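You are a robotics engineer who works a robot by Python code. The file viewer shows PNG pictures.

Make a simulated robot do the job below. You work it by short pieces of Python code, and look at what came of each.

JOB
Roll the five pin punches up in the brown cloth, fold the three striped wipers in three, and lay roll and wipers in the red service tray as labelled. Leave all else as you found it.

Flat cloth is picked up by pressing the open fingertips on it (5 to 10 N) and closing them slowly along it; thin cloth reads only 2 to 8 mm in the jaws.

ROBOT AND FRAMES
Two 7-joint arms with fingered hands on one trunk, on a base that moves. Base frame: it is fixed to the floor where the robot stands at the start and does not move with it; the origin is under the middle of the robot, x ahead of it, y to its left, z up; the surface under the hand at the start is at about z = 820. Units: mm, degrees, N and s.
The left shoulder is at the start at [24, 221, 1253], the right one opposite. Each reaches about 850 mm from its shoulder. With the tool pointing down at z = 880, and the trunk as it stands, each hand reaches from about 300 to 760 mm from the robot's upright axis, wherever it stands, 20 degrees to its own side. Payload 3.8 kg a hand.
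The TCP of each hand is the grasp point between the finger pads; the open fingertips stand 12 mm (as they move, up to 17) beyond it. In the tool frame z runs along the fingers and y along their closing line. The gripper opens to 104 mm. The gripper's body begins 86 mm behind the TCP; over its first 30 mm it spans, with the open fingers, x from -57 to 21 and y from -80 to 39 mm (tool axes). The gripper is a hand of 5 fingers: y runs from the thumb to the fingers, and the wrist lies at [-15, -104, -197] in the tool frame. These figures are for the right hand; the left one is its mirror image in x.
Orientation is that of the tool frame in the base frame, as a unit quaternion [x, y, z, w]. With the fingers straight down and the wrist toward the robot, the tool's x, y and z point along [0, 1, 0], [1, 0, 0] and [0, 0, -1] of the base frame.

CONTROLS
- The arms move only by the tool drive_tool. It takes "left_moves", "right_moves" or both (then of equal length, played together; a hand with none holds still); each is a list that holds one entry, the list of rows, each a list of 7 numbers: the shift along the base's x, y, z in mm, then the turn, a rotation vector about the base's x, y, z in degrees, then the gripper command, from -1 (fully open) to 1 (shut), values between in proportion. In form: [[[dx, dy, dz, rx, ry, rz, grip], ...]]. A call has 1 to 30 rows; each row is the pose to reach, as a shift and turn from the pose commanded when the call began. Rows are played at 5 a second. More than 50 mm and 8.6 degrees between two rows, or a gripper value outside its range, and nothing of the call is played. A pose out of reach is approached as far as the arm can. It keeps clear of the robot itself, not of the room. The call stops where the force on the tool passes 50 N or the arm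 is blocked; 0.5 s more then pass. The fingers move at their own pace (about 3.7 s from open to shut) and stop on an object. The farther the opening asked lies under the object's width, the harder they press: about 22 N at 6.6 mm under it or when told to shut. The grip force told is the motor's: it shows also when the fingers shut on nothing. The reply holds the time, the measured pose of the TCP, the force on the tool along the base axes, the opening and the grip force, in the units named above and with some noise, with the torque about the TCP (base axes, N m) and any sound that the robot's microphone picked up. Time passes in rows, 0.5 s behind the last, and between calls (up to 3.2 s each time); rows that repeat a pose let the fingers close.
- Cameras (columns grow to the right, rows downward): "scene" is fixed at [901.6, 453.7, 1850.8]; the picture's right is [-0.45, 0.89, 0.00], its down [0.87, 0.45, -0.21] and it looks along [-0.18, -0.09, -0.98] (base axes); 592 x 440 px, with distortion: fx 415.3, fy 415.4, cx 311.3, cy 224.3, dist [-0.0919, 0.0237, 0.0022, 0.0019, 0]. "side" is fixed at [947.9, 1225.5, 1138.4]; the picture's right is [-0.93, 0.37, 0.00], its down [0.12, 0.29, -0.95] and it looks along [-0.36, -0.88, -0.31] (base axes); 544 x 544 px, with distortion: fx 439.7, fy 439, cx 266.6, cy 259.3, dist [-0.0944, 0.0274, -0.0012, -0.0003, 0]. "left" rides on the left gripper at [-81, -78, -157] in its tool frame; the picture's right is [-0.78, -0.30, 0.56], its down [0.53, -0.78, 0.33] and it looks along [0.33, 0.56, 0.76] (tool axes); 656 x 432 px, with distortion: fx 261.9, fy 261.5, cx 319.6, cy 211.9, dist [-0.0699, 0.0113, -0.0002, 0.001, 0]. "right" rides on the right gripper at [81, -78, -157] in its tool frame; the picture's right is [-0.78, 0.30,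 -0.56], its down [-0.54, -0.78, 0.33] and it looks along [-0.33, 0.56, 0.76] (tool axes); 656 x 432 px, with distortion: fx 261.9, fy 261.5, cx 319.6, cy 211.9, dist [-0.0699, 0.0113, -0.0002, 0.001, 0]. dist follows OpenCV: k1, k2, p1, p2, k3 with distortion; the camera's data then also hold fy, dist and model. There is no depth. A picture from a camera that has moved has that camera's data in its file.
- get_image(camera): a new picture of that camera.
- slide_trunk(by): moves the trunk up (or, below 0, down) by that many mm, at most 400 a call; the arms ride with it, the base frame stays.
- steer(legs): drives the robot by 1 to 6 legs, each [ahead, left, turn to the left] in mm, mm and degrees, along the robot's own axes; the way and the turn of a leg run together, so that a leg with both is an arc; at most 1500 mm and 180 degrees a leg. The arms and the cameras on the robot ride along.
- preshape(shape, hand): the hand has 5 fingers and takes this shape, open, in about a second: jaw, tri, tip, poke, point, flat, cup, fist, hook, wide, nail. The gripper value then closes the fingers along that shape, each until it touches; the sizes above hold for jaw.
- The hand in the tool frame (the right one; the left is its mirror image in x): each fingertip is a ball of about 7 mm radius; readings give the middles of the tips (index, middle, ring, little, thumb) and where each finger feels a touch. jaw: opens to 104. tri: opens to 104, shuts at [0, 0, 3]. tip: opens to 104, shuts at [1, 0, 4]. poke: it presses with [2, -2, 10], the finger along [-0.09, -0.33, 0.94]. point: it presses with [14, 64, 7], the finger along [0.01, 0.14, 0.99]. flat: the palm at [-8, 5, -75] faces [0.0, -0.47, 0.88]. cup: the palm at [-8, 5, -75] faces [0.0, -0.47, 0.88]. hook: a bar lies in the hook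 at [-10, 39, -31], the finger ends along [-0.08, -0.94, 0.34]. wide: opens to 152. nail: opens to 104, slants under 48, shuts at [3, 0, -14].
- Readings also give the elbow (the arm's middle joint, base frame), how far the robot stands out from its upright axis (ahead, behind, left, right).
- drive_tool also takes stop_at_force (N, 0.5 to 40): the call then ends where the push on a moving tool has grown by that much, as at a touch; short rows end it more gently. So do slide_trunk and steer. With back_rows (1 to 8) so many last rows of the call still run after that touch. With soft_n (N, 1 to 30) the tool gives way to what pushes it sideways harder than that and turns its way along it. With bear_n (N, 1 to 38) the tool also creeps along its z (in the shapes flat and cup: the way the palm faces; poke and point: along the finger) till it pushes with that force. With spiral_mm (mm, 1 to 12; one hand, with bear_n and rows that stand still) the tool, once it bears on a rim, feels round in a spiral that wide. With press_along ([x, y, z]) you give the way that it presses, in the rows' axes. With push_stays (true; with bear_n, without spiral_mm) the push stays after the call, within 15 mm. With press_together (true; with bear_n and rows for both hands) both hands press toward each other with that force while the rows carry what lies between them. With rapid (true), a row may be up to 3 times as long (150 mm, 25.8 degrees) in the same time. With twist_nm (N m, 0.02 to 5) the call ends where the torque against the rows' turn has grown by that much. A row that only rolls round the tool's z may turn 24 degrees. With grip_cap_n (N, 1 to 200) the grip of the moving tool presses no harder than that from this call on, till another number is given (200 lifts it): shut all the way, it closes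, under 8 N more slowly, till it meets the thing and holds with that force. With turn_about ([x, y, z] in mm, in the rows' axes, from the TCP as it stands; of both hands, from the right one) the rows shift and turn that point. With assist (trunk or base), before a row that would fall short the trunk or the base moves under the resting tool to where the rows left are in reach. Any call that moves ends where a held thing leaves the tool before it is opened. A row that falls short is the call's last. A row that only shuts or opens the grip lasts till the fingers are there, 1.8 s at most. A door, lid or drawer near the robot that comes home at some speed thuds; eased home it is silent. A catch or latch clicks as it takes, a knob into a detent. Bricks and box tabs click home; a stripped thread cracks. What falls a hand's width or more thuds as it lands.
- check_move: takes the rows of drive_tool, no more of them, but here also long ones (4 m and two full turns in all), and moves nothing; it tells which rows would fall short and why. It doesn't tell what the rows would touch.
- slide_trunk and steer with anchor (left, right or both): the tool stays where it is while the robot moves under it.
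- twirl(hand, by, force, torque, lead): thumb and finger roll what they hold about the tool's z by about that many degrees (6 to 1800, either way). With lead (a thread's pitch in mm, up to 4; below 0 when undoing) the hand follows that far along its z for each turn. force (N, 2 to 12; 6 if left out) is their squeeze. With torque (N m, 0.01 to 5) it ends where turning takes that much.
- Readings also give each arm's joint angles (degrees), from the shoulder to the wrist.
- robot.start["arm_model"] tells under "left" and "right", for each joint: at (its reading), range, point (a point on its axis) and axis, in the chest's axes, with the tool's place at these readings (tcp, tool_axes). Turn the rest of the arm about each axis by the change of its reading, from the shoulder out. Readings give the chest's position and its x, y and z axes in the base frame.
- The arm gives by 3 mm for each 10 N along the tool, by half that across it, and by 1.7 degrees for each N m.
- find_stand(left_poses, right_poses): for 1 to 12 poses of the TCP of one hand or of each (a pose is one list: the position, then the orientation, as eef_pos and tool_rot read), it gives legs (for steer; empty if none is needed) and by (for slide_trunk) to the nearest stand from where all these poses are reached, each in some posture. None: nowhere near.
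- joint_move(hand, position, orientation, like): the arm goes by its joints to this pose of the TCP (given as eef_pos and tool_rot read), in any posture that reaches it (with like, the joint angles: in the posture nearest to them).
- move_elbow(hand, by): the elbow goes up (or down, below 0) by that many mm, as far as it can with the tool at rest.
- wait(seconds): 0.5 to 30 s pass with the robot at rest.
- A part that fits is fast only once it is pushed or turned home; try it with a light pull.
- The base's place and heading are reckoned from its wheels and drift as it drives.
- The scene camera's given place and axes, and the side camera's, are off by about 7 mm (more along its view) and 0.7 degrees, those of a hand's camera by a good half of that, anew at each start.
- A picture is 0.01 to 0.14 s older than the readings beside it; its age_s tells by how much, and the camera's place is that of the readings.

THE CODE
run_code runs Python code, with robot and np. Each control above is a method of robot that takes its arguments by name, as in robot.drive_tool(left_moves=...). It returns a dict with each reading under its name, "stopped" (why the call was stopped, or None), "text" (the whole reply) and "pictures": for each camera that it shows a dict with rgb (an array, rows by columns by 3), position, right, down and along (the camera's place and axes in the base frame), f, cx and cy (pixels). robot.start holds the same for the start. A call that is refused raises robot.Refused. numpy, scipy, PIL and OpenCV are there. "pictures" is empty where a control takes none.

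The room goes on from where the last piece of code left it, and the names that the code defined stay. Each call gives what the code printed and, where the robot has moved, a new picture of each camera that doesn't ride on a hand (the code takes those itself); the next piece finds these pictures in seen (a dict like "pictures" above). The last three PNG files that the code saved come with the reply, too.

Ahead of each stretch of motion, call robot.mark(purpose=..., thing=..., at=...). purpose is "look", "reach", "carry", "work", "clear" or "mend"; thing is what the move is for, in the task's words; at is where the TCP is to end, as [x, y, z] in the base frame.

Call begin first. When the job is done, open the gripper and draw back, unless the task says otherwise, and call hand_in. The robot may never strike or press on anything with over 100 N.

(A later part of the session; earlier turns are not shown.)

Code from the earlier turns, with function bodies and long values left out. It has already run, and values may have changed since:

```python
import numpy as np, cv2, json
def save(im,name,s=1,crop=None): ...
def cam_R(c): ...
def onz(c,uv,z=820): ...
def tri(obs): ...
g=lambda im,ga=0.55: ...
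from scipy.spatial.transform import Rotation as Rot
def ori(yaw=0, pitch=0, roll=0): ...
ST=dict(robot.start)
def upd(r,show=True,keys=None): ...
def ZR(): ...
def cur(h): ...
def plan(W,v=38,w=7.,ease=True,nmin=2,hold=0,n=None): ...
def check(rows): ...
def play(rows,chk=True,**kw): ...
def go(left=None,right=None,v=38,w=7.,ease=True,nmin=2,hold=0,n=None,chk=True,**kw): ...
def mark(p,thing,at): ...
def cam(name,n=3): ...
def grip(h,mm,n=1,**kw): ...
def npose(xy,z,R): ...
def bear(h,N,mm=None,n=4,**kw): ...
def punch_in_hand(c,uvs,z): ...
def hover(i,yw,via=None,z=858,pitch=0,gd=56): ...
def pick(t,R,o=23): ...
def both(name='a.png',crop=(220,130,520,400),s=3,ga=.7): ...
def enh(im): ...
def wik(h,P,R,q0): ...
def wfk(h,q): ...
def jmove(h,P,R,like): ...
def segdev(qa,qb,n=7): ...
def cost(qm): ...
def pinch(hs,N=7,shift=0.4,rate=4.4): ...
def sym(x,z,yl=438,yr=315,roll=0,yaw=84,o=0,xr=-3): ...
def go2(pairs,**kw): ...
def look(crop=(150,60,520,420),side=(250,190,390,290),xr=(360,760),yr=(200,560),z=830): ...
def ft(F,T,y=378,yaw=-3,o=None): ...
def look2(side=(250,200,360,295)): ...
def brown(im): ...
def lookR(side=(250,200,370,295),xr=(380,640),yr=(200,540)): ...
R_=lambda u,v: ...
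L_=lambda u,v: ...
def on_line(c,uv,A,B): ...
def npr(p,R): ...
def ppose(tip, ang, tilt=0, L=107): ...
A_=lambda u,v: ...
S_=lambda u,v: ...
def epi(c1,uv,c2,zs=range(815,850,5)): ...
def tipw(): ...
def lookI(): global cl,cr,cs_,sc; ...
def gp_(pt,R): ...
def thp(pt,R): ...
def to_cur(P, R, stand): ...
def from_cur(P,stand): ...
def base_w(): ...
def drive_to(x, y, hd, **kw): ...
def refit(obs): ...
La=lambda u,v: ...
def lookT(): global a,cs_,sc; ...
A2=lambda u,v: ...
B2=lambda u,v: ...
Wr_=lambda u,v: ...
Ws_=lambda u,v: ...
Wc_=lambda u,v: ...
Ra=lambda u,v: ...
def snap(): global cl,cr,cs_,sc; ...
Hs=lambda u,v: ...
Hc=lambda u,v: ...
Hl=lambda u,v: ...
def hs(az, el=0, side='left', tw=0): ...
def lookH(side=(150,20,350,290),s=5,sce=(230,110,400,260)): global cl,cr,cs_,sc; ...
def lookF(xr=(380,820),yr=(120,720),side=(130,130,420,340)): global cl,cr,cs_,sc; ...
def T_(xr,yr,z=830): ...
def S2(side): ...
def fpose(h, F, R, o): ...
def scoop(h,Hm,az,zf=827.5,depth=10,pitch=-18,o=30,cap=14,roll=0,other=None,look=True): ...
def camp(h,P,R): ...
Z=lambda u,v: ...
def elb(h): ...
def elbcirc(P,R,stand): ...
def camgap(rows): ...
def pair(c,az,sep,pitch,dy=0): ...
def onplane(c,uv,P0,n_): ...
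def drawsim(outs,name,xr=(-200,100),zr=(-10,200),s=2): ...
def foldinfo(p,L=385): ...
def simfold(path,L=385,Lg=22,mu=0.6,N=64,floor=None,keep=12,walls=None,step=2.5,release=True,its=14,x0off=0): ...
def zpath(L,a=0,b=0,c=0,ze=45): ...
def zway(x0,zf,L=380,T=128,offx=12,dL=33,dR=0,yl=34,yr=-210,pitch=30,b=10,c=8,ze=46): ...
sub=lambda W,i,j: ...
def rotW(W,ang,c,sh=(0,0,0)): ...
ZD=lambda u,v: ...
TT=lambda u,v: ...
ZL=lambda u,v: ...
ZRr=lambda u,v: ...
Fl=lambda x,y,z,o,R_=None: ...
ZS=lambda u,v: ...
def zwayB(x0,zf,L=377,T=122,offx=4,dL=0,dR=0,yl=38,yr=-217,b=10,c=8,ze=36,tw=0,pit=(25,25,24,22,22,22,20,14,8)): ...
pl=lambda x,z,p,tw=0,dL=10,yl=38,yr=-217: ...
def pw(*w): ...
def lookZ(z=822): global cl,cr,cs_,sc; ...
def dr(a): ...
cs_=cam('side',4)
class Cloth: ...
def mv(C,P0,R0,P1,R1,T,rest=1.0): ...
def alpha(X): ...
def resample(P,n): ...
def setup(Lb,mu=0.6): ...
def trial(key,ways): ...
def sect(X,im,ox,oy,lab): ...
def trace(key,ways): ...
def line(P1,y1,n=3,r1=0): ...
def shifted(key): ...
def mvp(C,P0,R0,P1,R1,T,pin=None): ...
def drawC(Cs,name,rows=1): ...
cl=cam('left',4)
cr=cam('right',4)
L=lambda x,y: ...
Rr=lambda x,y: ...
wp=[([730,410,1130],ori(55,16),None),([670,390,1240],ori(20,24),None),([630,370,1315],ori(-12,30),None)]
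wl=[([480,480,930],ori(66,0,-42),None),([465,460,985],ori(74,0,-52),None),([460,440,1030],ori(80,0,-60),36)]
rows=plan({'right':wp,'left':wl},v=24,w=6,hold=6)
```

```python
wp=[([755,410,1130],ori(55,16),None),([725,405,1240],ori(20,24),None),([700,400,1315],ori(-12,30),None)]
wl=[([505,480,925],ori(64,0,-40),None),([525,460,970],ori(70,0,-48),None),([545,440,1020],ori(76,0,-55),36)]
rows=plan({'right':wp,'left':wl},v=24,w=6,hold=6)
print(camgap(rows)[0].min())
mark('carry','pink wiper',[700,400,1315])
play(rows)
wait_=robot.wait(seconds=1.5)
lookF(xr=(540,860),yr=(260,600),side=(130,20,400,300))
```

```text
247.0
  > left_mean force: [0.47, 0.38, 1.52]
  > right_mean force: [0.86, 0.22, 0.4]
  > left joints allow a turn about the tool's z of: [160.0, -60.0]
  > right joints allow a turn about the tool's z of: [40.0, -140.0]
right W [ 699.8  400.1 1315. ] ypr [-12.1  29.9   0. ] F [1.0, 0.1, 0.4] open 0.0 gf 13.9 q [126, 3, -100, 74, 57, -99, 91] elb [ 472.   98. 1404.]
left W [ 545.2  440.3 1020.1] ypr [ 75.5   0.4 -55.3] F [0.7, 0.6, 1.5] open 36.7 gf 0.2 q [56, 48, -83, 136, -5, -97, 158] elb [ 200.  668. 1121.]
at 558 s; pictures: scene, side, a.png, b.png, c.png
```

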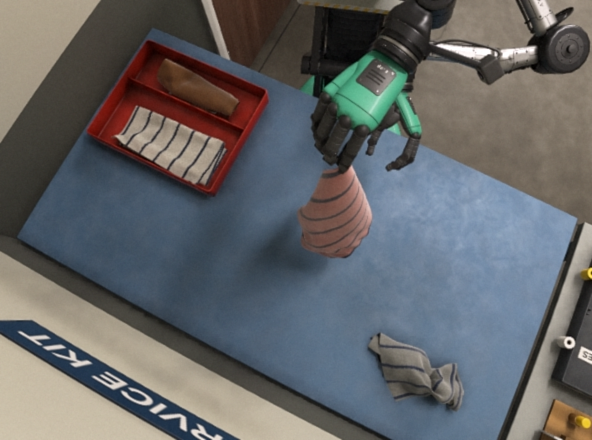

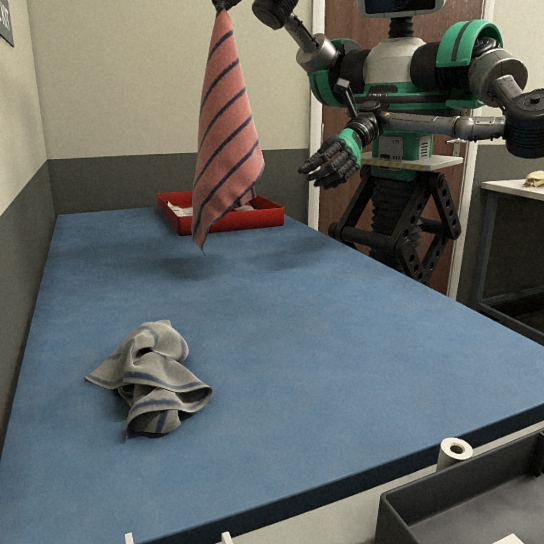

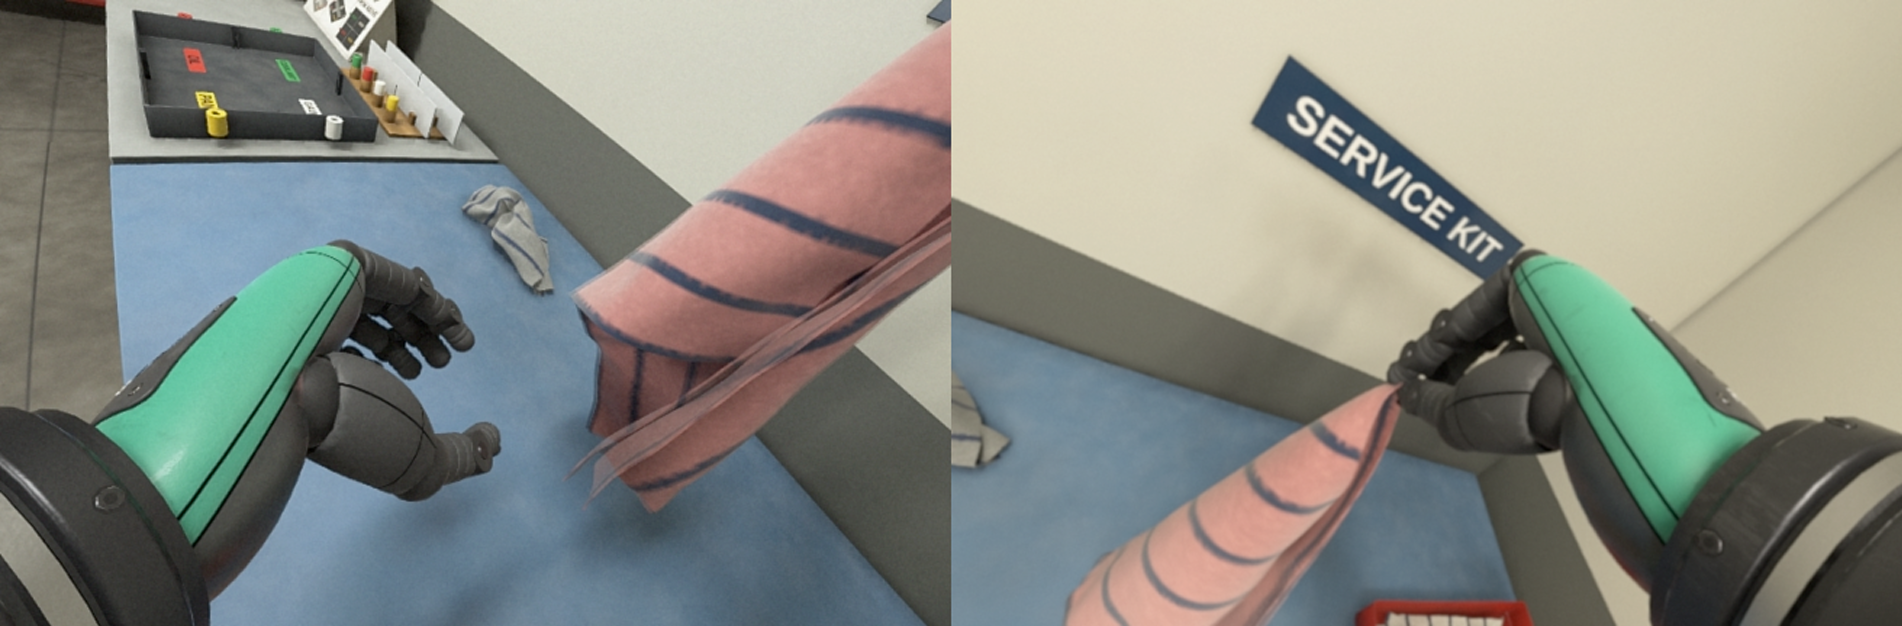

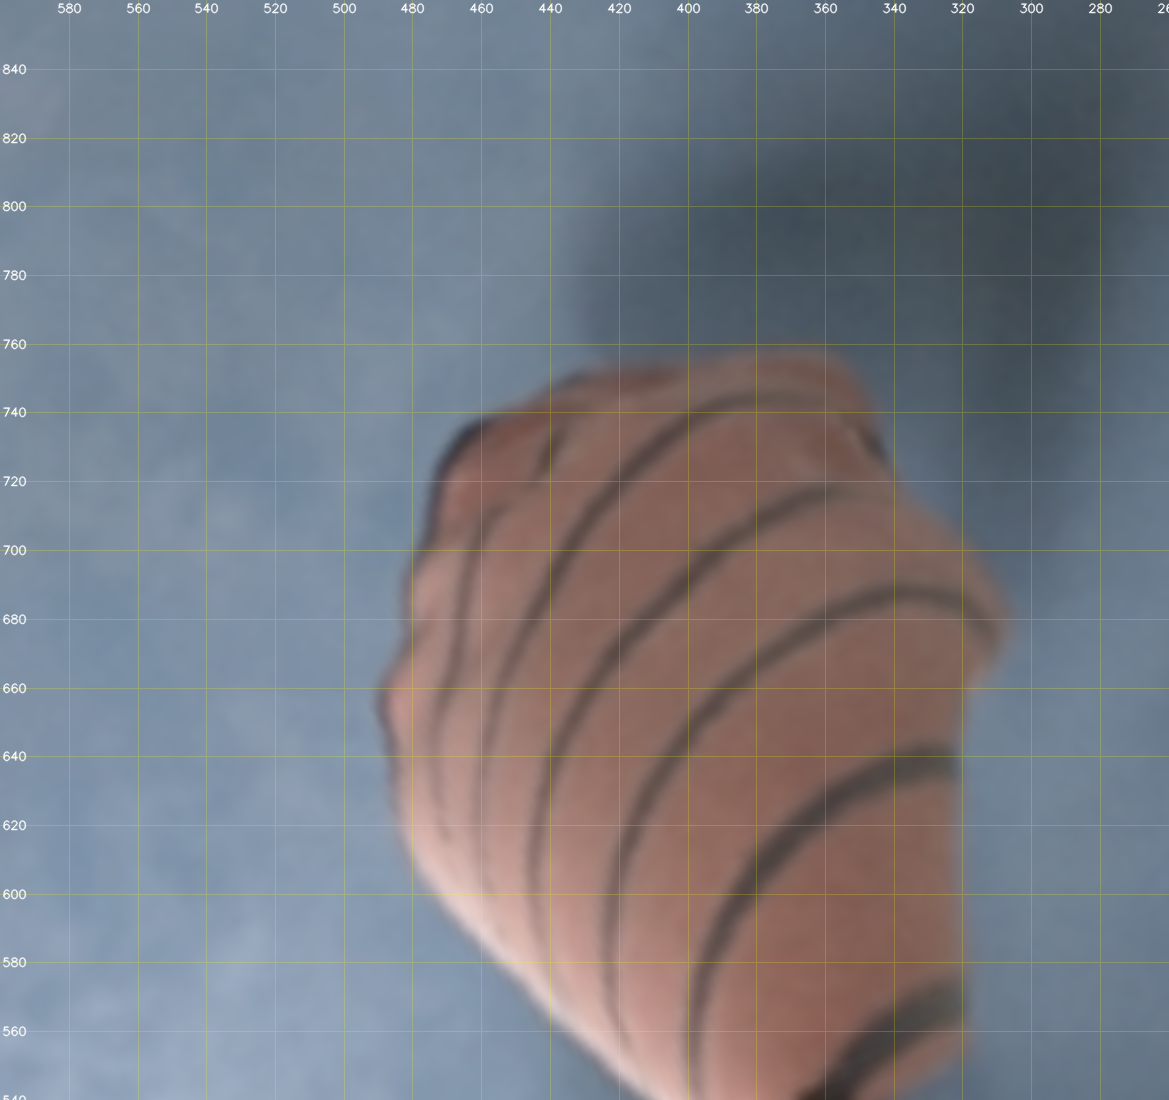

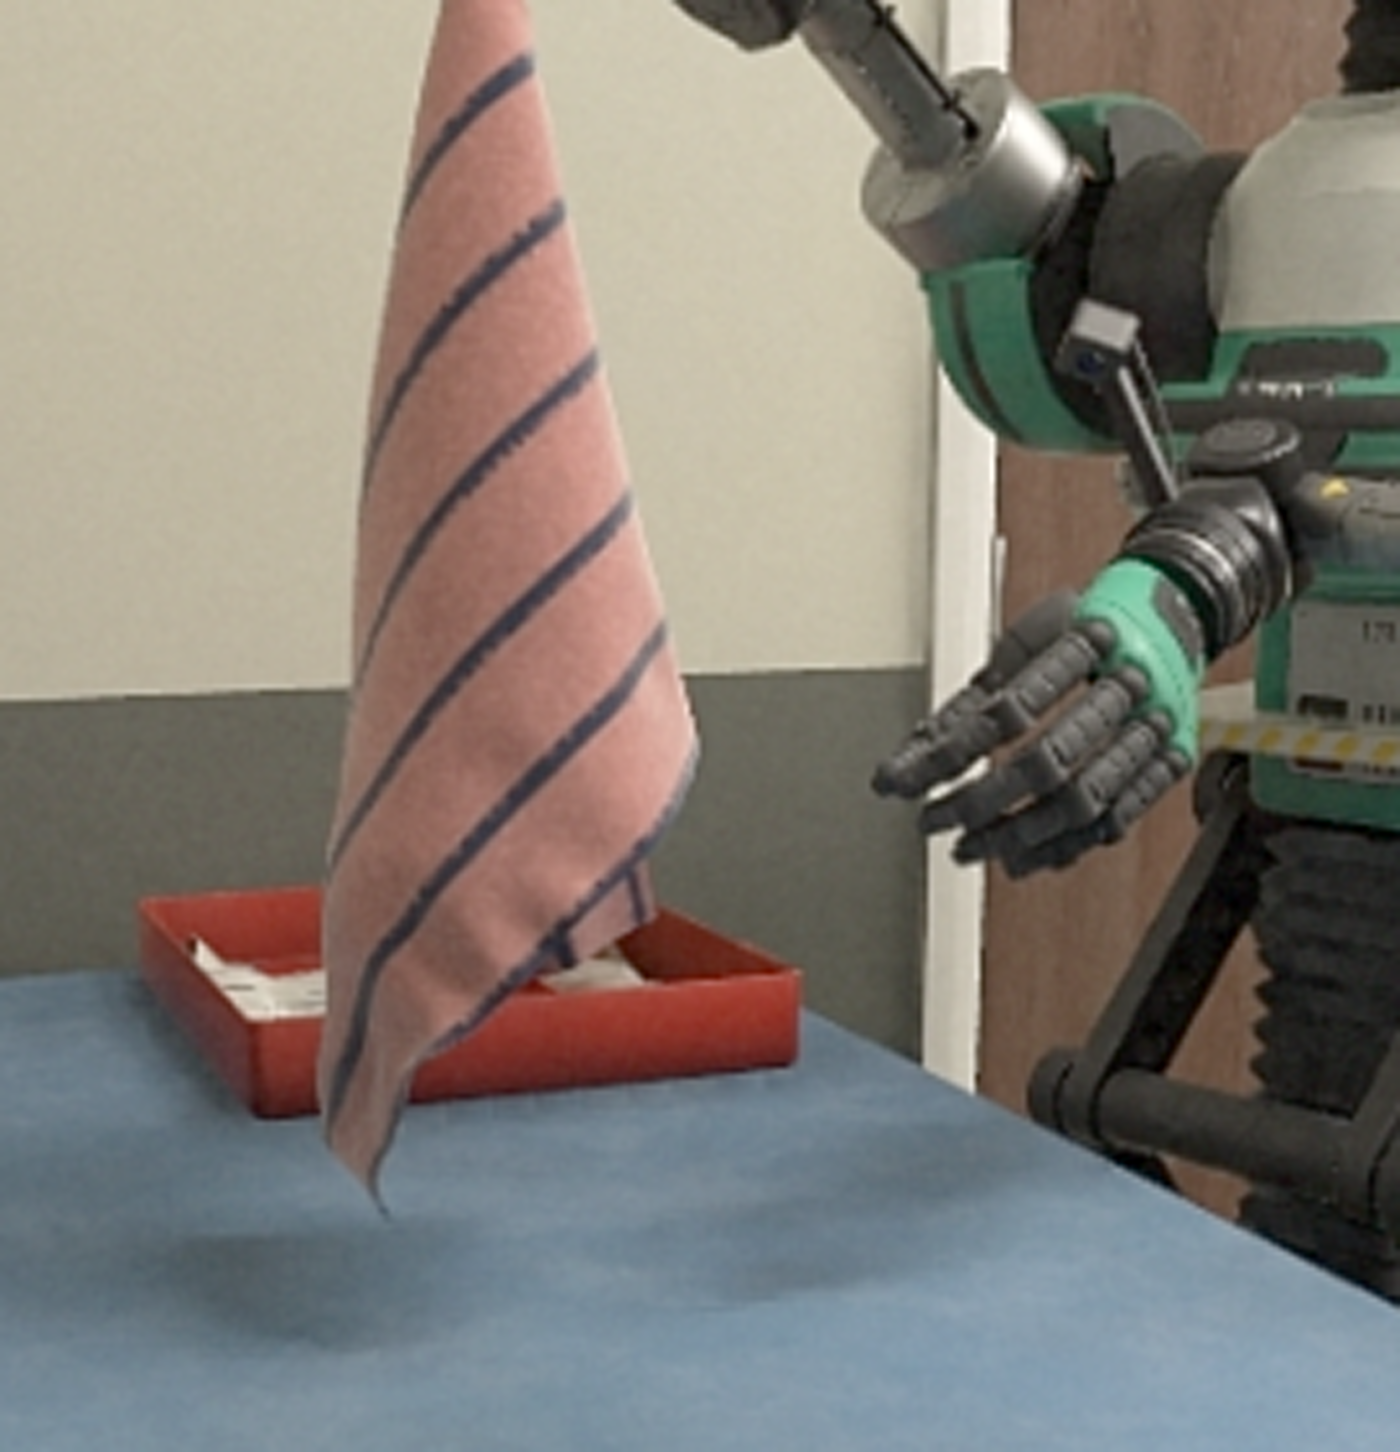

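```python
upd(robot.wait(seconds=2),False)
snap()
save(g(cl['rgb'],.7),'a.png',4.5,crop=(340,30,656,400))
save(g(cr['rgb'],.7),'b.png',5,crop=(40,230,340,432))
print(cl['position'],cr['position'])
```

```text
[ 447.4  388.6 1175.4] [ 577.8  512.7 1414.2]
at 560 s; pictures: scene, side, a.png, b.png
```

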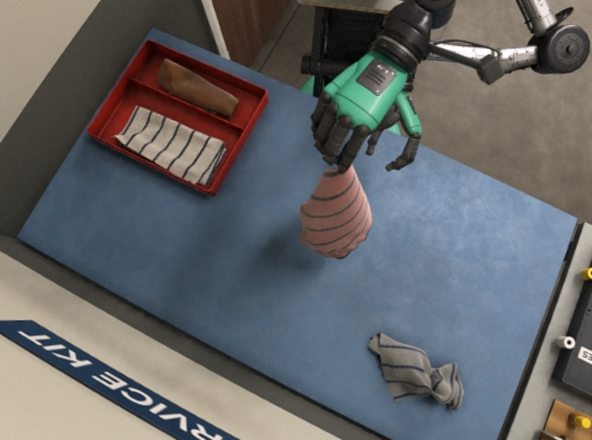

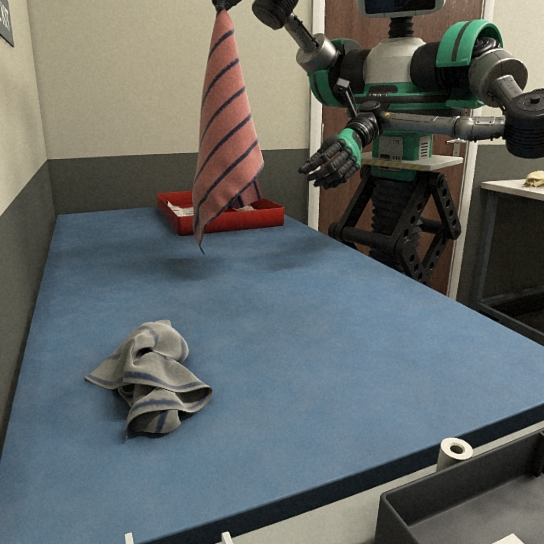

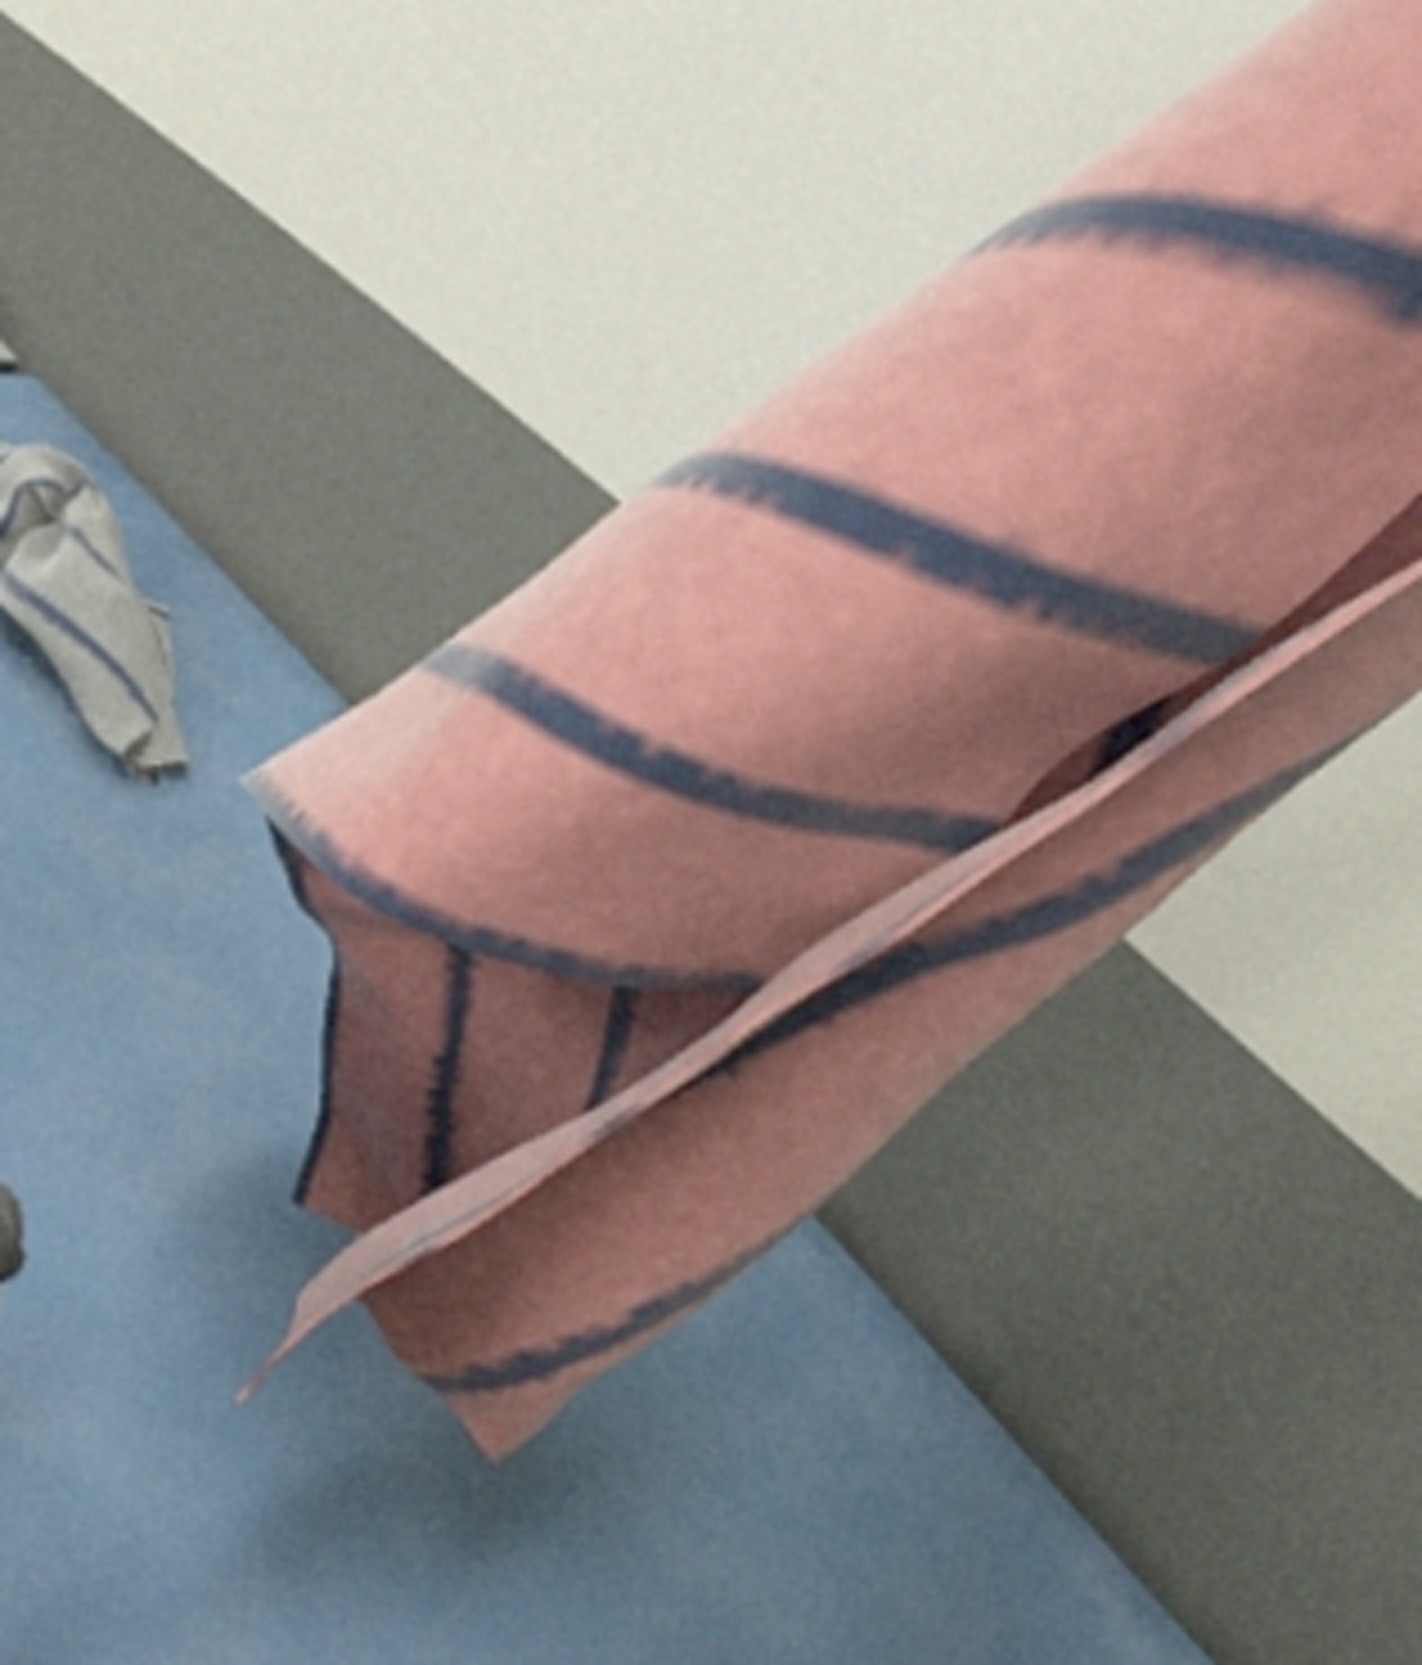

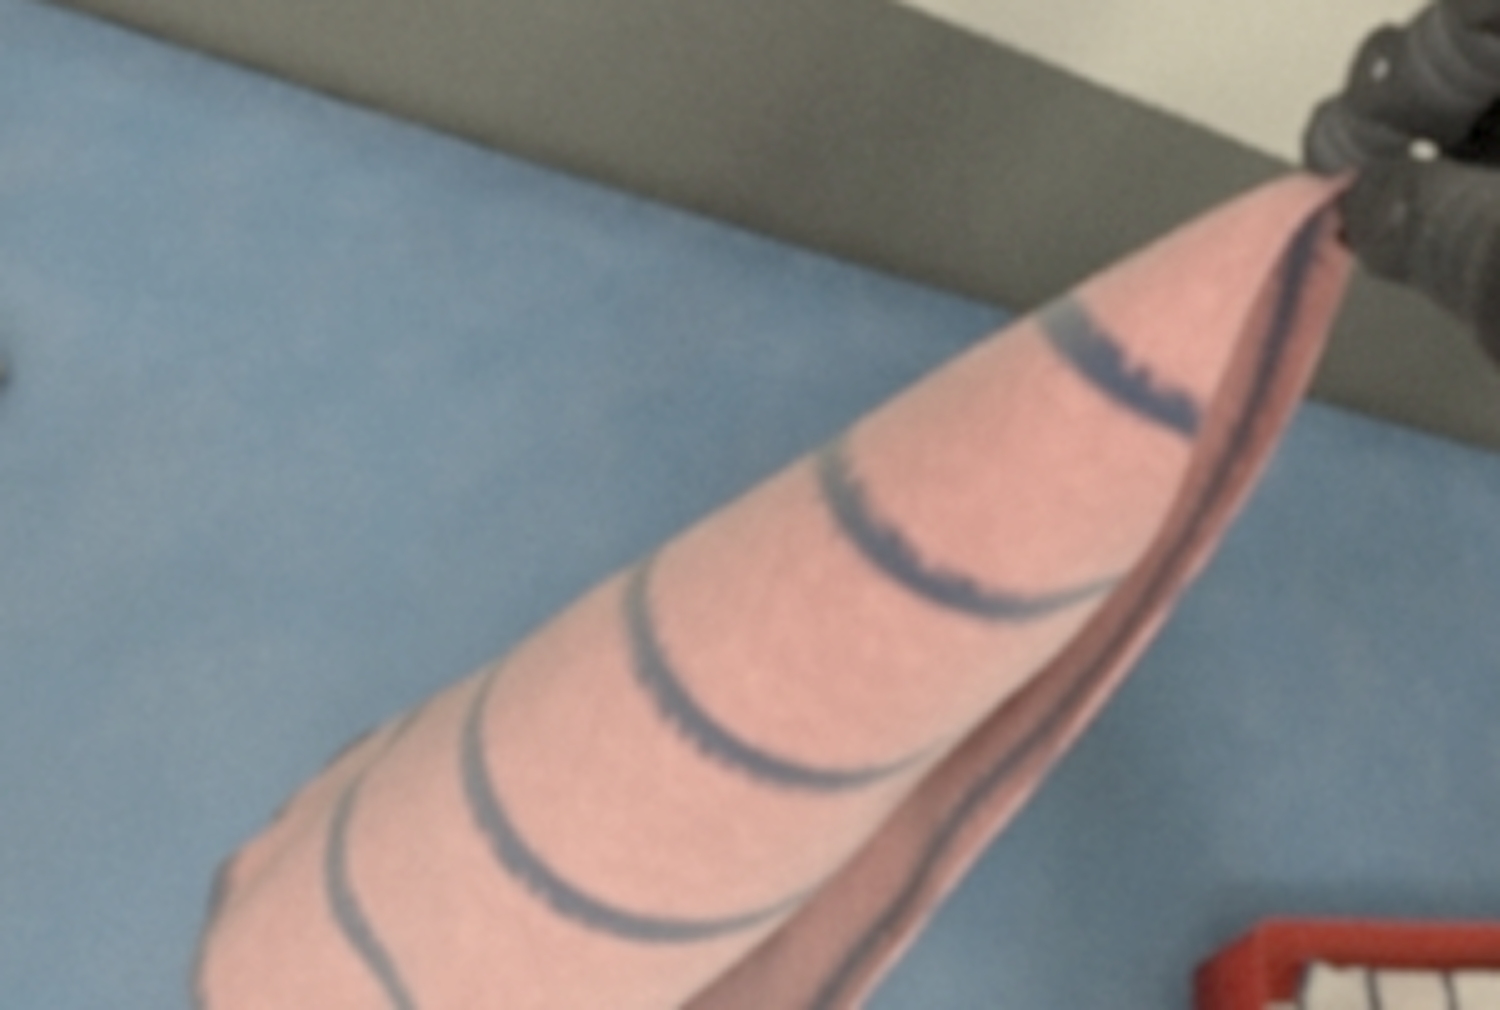

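```python
def ray(c,uv):
    p=onz(c,uv,900); d=p-np.array(c['position']); d=d/np.linalg.norm(d)
    return np.array(c['position']),(d if d@np.array(c['along'])>0 else -d)
def onsph(c,uv,Cn,r):
    o,d=ray(c,uv); b=d@(Cn-o); q=b*b-((Cn-o)@(Cn-o)-r*r)
    return [np.round(o+d*(b+s*np.sqrt(max(q,0))),0) for s in (-1,1)],round(q)
L=lambda x,y:(340+x/4.5-.5,30+y/4.5-.5)
Fp=cur('right')[0]+cur('right')[1].apply([0,0,3])
for nm,u,r_ in (('stripe2',(1255,645),181),('stripe1',(990,835),228),('N?',(790,985),272),('fold',(245,780),292),('G',(240,1400),372)):
    print(nm,onsph(cl,L(*u),Fp,r_))
S=lambda x,y:(130+x/5.185-.5,20+y/5.185-.5)
print('fold',tri([(cl,L(245,780)),(cs_,(264.3,165))]))
print('G',tri([(cl,L(240,1400)),(cs_,(261,199))]))
print('B',tri([(cl,L(297,1200)),(cs_,(204,254))]))
for u in [(790,985),(620,980),(460,940),(330,860)]: print(u,[onz(cl,L(*u),z) for z in (1030,1040)])
save(g(cs_['rgb'],.7),'a.png',9,crop=(180,120,300,270))
```

```text
Traceback (most recent call last):
  File "code237", line 3, in ray
    p=onz(c,uv,900); d=p-np.array(c['position']); d=d/np.linalg.norm(d)
  File "code2", line 20, in onz
    d=ray(c,uv); t=(z-c['position'][2])/d[:,2]
  File "code237", line 3, in ray
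    p=onz(c,uv,900); d=p-np.array(c['position']); d=d/np.linalg.norm(d)
  File "code2", line 20, in onz
    d=ray(c,uv); t=(z-c['position'][2])/d[:,2]
RecursionError: maximum recursion depth exceeded
at 560 s; pictures: none, as the robot has not moved
```

```python
def ray(c,uv):
    K=np.array([[c['f'],0,c['cx']],[0,c['fy'],c['cy']],[0,0,1]])
    p=cv2.undistortPointsIter(np.array(uv,float).reshape(-1,1,2),K,np.array(c['dist'],float),None,None,(3,50,1e-9)).reshape(-1,2)
    d=np.c_[p,np.ones(len(p))]@cam_R(c)
    return d/np.linalg.norm(d,axis=1,keepdims=True)
def onsph(c,uv,Cn,r):
    o=np.array(c['position']); d=ray(c,uv)[0]; b=d@(Cn-o); q=b*b-((Cn-o)@(Cn-o)-r*r)
    return [np.round(o+d*(b+s*np.sqrt(max(q,0))),0) for s in (-1,1)],round(q)
L=lambda x,y:(340+x/4.5-.5,30+y/4.5-.5)
Fp=cur('right')[0]+cur('right')[1].apply([0,0,3])
for nm,u,r_ in (('stripe2',(1255,645),181),('stripe1',(990,835),228),('N?',(790,985),272),('fold',(245,780),292),('G',(240,1400),372)):
    print(nm,onsph(cl,L(*u),Fp,r_))
print('fold',tri([(cl,L(245,780)),(cs_,(264.3,165))]))
print('G',tri([(cl,L(240,1400)),(cs_,(261,199))]))
print('B',tri([(cl,L(297,1200)),(cs_,(204,254))]))
for u in [(790,985),(620,980),(460,940),(330,860)]: print(u,[onz(cl,L(*u),z) for z in (1030,1040)])
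save(g(cs_['rgb'],.7),'a.png',9,crop=(180,120,300,270))
```

```text
stripe2 ([array([ 618.,  381., 1153.]), array([ 738.,  376., 1137.])], 3689)
stripe1 ([array([ 548.,  384., 1145.]), array([ 733.,  375., 1088.])], 9437)
N? ([array([ 475.,  387., 1162.]), array([ 724.,  373., 1043.])], 19071)
fold ([array([ 442.,  386., 1180.]), array([ 634.,  464., 1035.])], 16018)
G ([array([ 330.,  403., 1337.]), array([608., 369., 954.])], 56376)
fold (array([ 639.6,  463.4, 1036.4]), [array([ 4.4, -1.5]), array([1.6, 1.5])])
G (array([610.3, 368.2, 954.6]), [array([ 2.9, -0.4]), array([1. , 0.7])])
B (array([747., 398., 857.]), [array([ 1.5, -0.3]), array([0.9, 0.7])])
(790, 985) [array([ 749.7,  372. , 1030. ]), array([ 728.9,  373.2, 1040. ])]
(620, 980) [array([ 695.9,  393.9, 1030. ]), array([ 678.8,  393.5, 1040. ])]
(460, 940) [array([ 661.4,  417. , 1030. ]), array([ 646.7,  415.1, 1040. ])]
(330, 860) [array([ 645.9,  443.3, 1030. ]), array([ 632.2,  439.5, 1040. ])]
at 560 s; pictures: a.png
```

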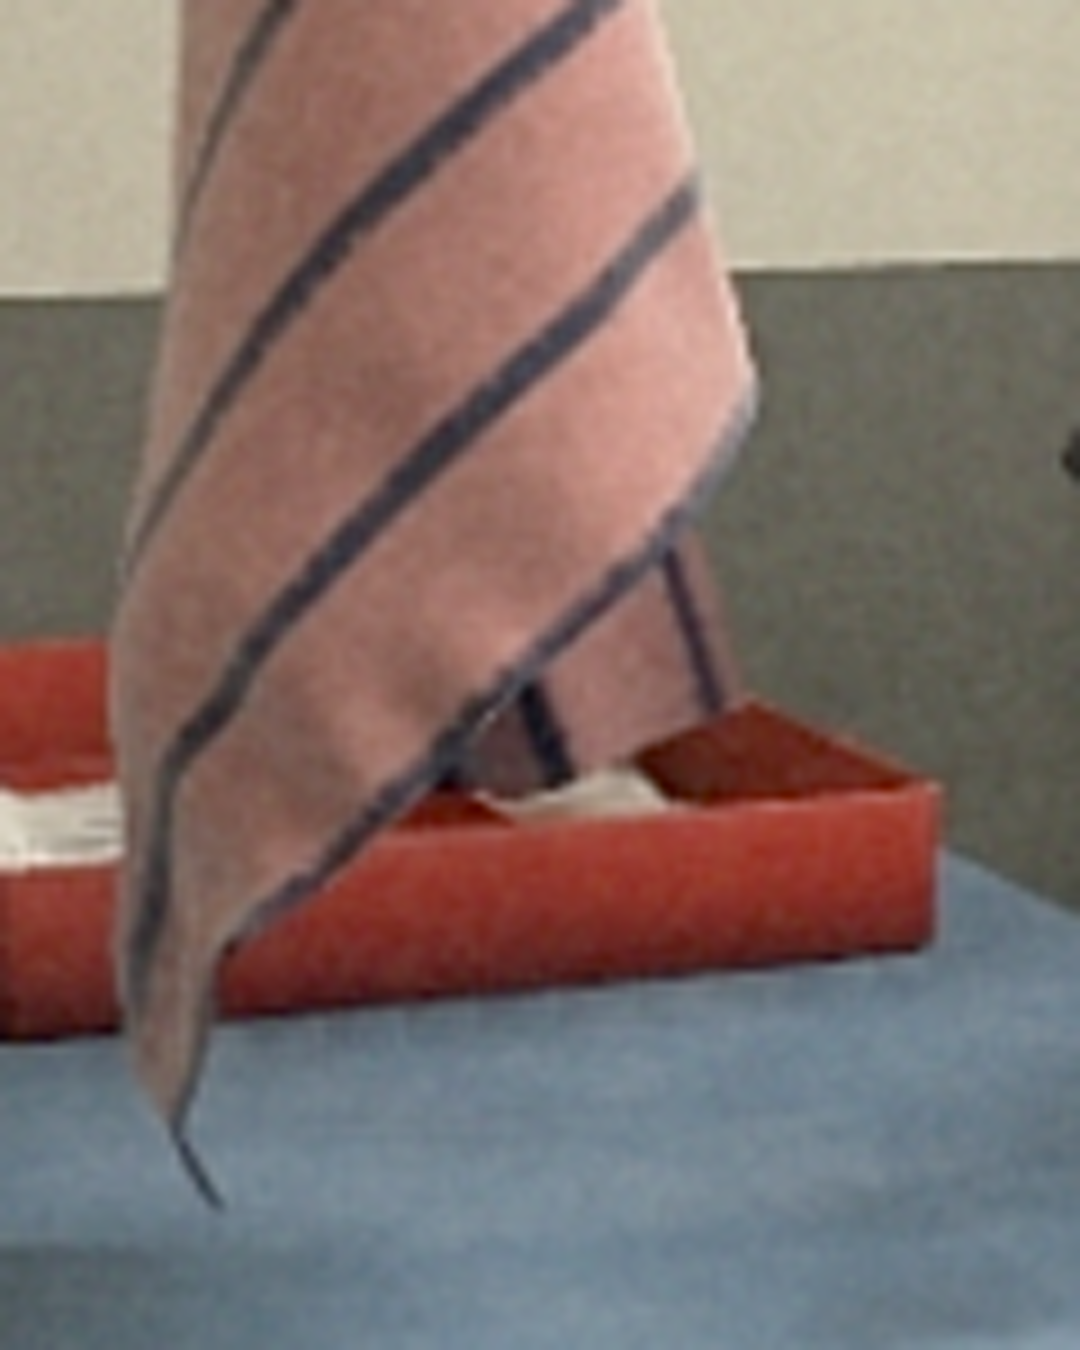

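```python
for pt in (120,130):
  for yw in (0,12):
    R=ori(yw,pt)
    rows=plan({'right':[([700,400,1360],ori(-12,35),None),([700,400,1400],ori(-12,40),None)],
               'left':[([575,430,1040],ori(40,50,-35),40),([620,412,1075],R,46)]},v=20,w=7)
    print(pt,yw,len(rows['left']),check(rows))
    rows=plan({'right':[([700,400,1360],ori(-12,35),None),([700,400,1400],ori(-12,40),None),([700,400,1400],ori(-12,40),None)],
               'left':[([575,430,1040],ori(40,50,-35),40),([620,412,1075],R,46),([662,408,1140],R,46)]},v=24,w=8)
    print('   ',len(rows['left']),check(rows))
```

```text
120 0 18 every row is in reach
    20 every row is in reach
120 12 18 every row is in reach
    19 every row is in reach
130 0 19 every row is in reach
    20 every row is in reach
130 12 19 every row is in reach
    20 every row is in reach
at 560 s; pictures: scene, side
```

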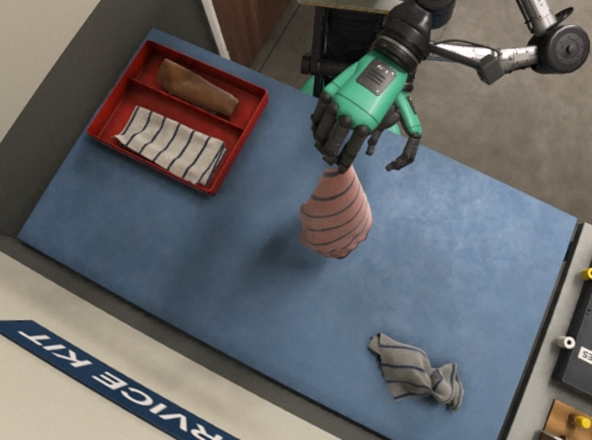

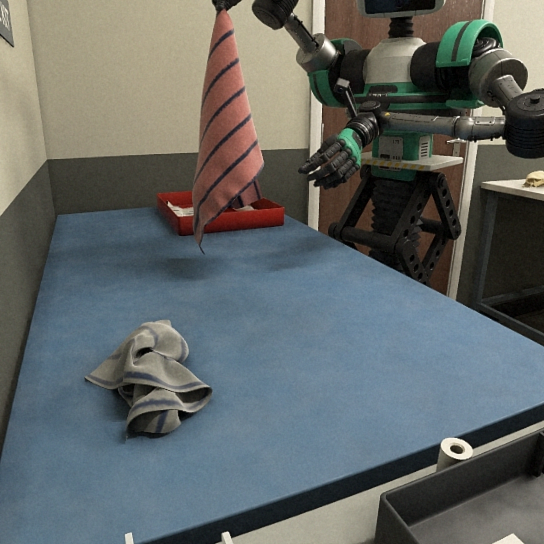

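```python
R=ori(8,126)
wr=[([697,395,1385],ori(-12,36),None),([695,390,1450],ori(-12,42),None)]
wl=[([570,432,1065],ori(40,50,-35),40),([600,412,1125],R,46)]
rows=plan({'right':wr,'left':wl},v=20,w=7,hold=8)
print(check(rows))
q=np.array(ST['left_joint angles'],float); P0,R0=cur('left')
for i in range(0,len(rows['left'])-7,2):
    r_=rows['left'][i]; P=P0+ZR().apply(r_[:3]); Rr_=Rot.from_rotvec(np.radians(ZR().apply(r_[3:6])))*R0
    o=wik('left',P,Rr_,q); q=o[0]; print(np.round(q),np.round(o[2][3]),np.round(o[2][5]),np.round(o[2][6]))
```

```text
every row is in reach
[ 56.  47. -84. 136.  -6. -99. 156.] [ 206.  666. 1120.] [ 354.  372. 1120.] [ 397.  397. 1096.]
[  61.   42.  -88.  133.  -13. -106.  147.] [ 235.  651. 1122.] [ 363.  348. 1116.] [ 405.  378. 1099.]
[  64.   37.  -93.  129.  -20. -112.  138.] [ 258.  638. 1125.] [ 371.  329. 1106.] [ 414.  363. 1097.]
[  54.   34.  -86.  125.  -39. -110.  121.] [ 246.  619. 1085.] [ 377.  317. 1087.] [ 420.  351. 1087.]
[  56.   33.  -93.  120.  -52. -109.  122.] [ 254.  617. 1090.] [ 384.  317. 1049.] [ 426.  350. 1062.]
[  58.   31.  -99.  113.  -63. -109.  124.] [ 262.  614. 1094.] [ 397.  325. 1012.] [ 437.  355. 1037.]
[  60.   30. -103.  105.  -74. -109.  125.] [ 271.  610. 1100.] [418. 341. 979.] [ 453.  365. 1014.]
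[  63.   28. -106.   96.  -83. -110.  127.] [ 281.  605. 1105.] [445. 364. 952.] [474. 381. 996.]
[  65.   26. -109.   86.  -92. -112.  129.] [ 292.  598. 1111.] [477. 392. 932.] [498. 400. 982.]
[  65.   25. -108.   80.  -98. -112.  130.] [ 295.  593. 1110.] [498. 412. 925.] [514. 414. 977.]
at 560 s; pictures: scene, side
```

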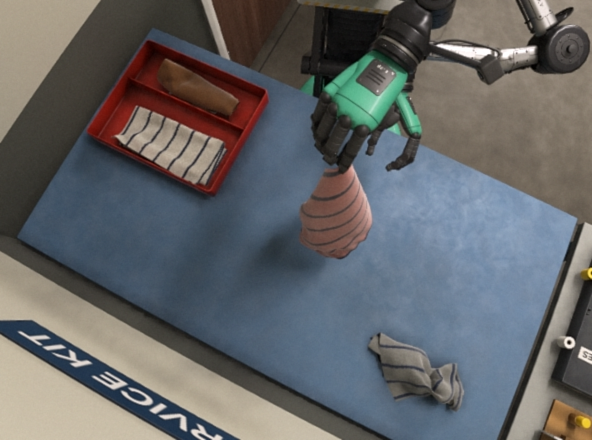

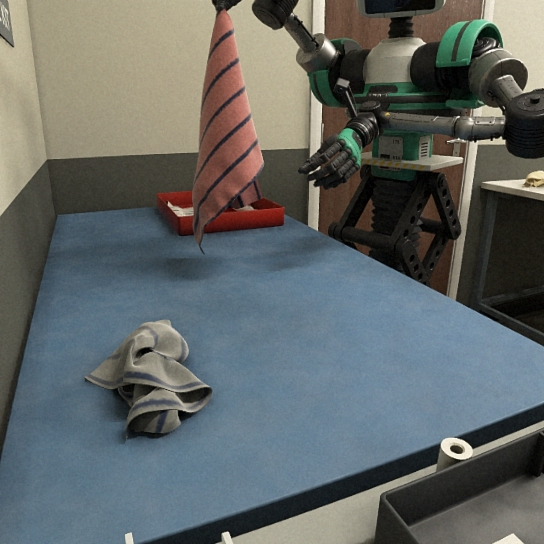

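```python
mark('mend','pink wiper',[600,412,1125])
play(rows,chk=False)
snap()
save(g(cl['rgb'],.7),'a.png',2.6)
save(g(cs_['rgb'],.7),'b.png',6,crop=(170,0,370,230))
```

```text
> left_mean force: [0.03, 0.32, 1.79]
  > right_mean force: [0.88, 0.17, 0.41]
  > left joints allow a turn about the tool's z of: [280.0, -50.0]
  > right joints allow a turn about the tool's z of: [40.0, -120.0]
right W [ 695.   390.  1449.8] ypr [-12.1  41.9  -0. ] F [0.9, 0.2, 0.3] open 0.0 gf 14.0 q [137, 0, -99, 65, 54, -98, 80] elb [ 434.  102. 1447.]
left W [ 599.7  412.  1125. ] ypr [  8.2 126.    0.1] F [0.0, 0.3, 1.7] open 44.6 gf 0.0 q [52, 27, -90, 80, -112, -102, 133] elb [ 261.  590. 1068.]
at 566 s; pictures: scene, side, a.png, b.png
```

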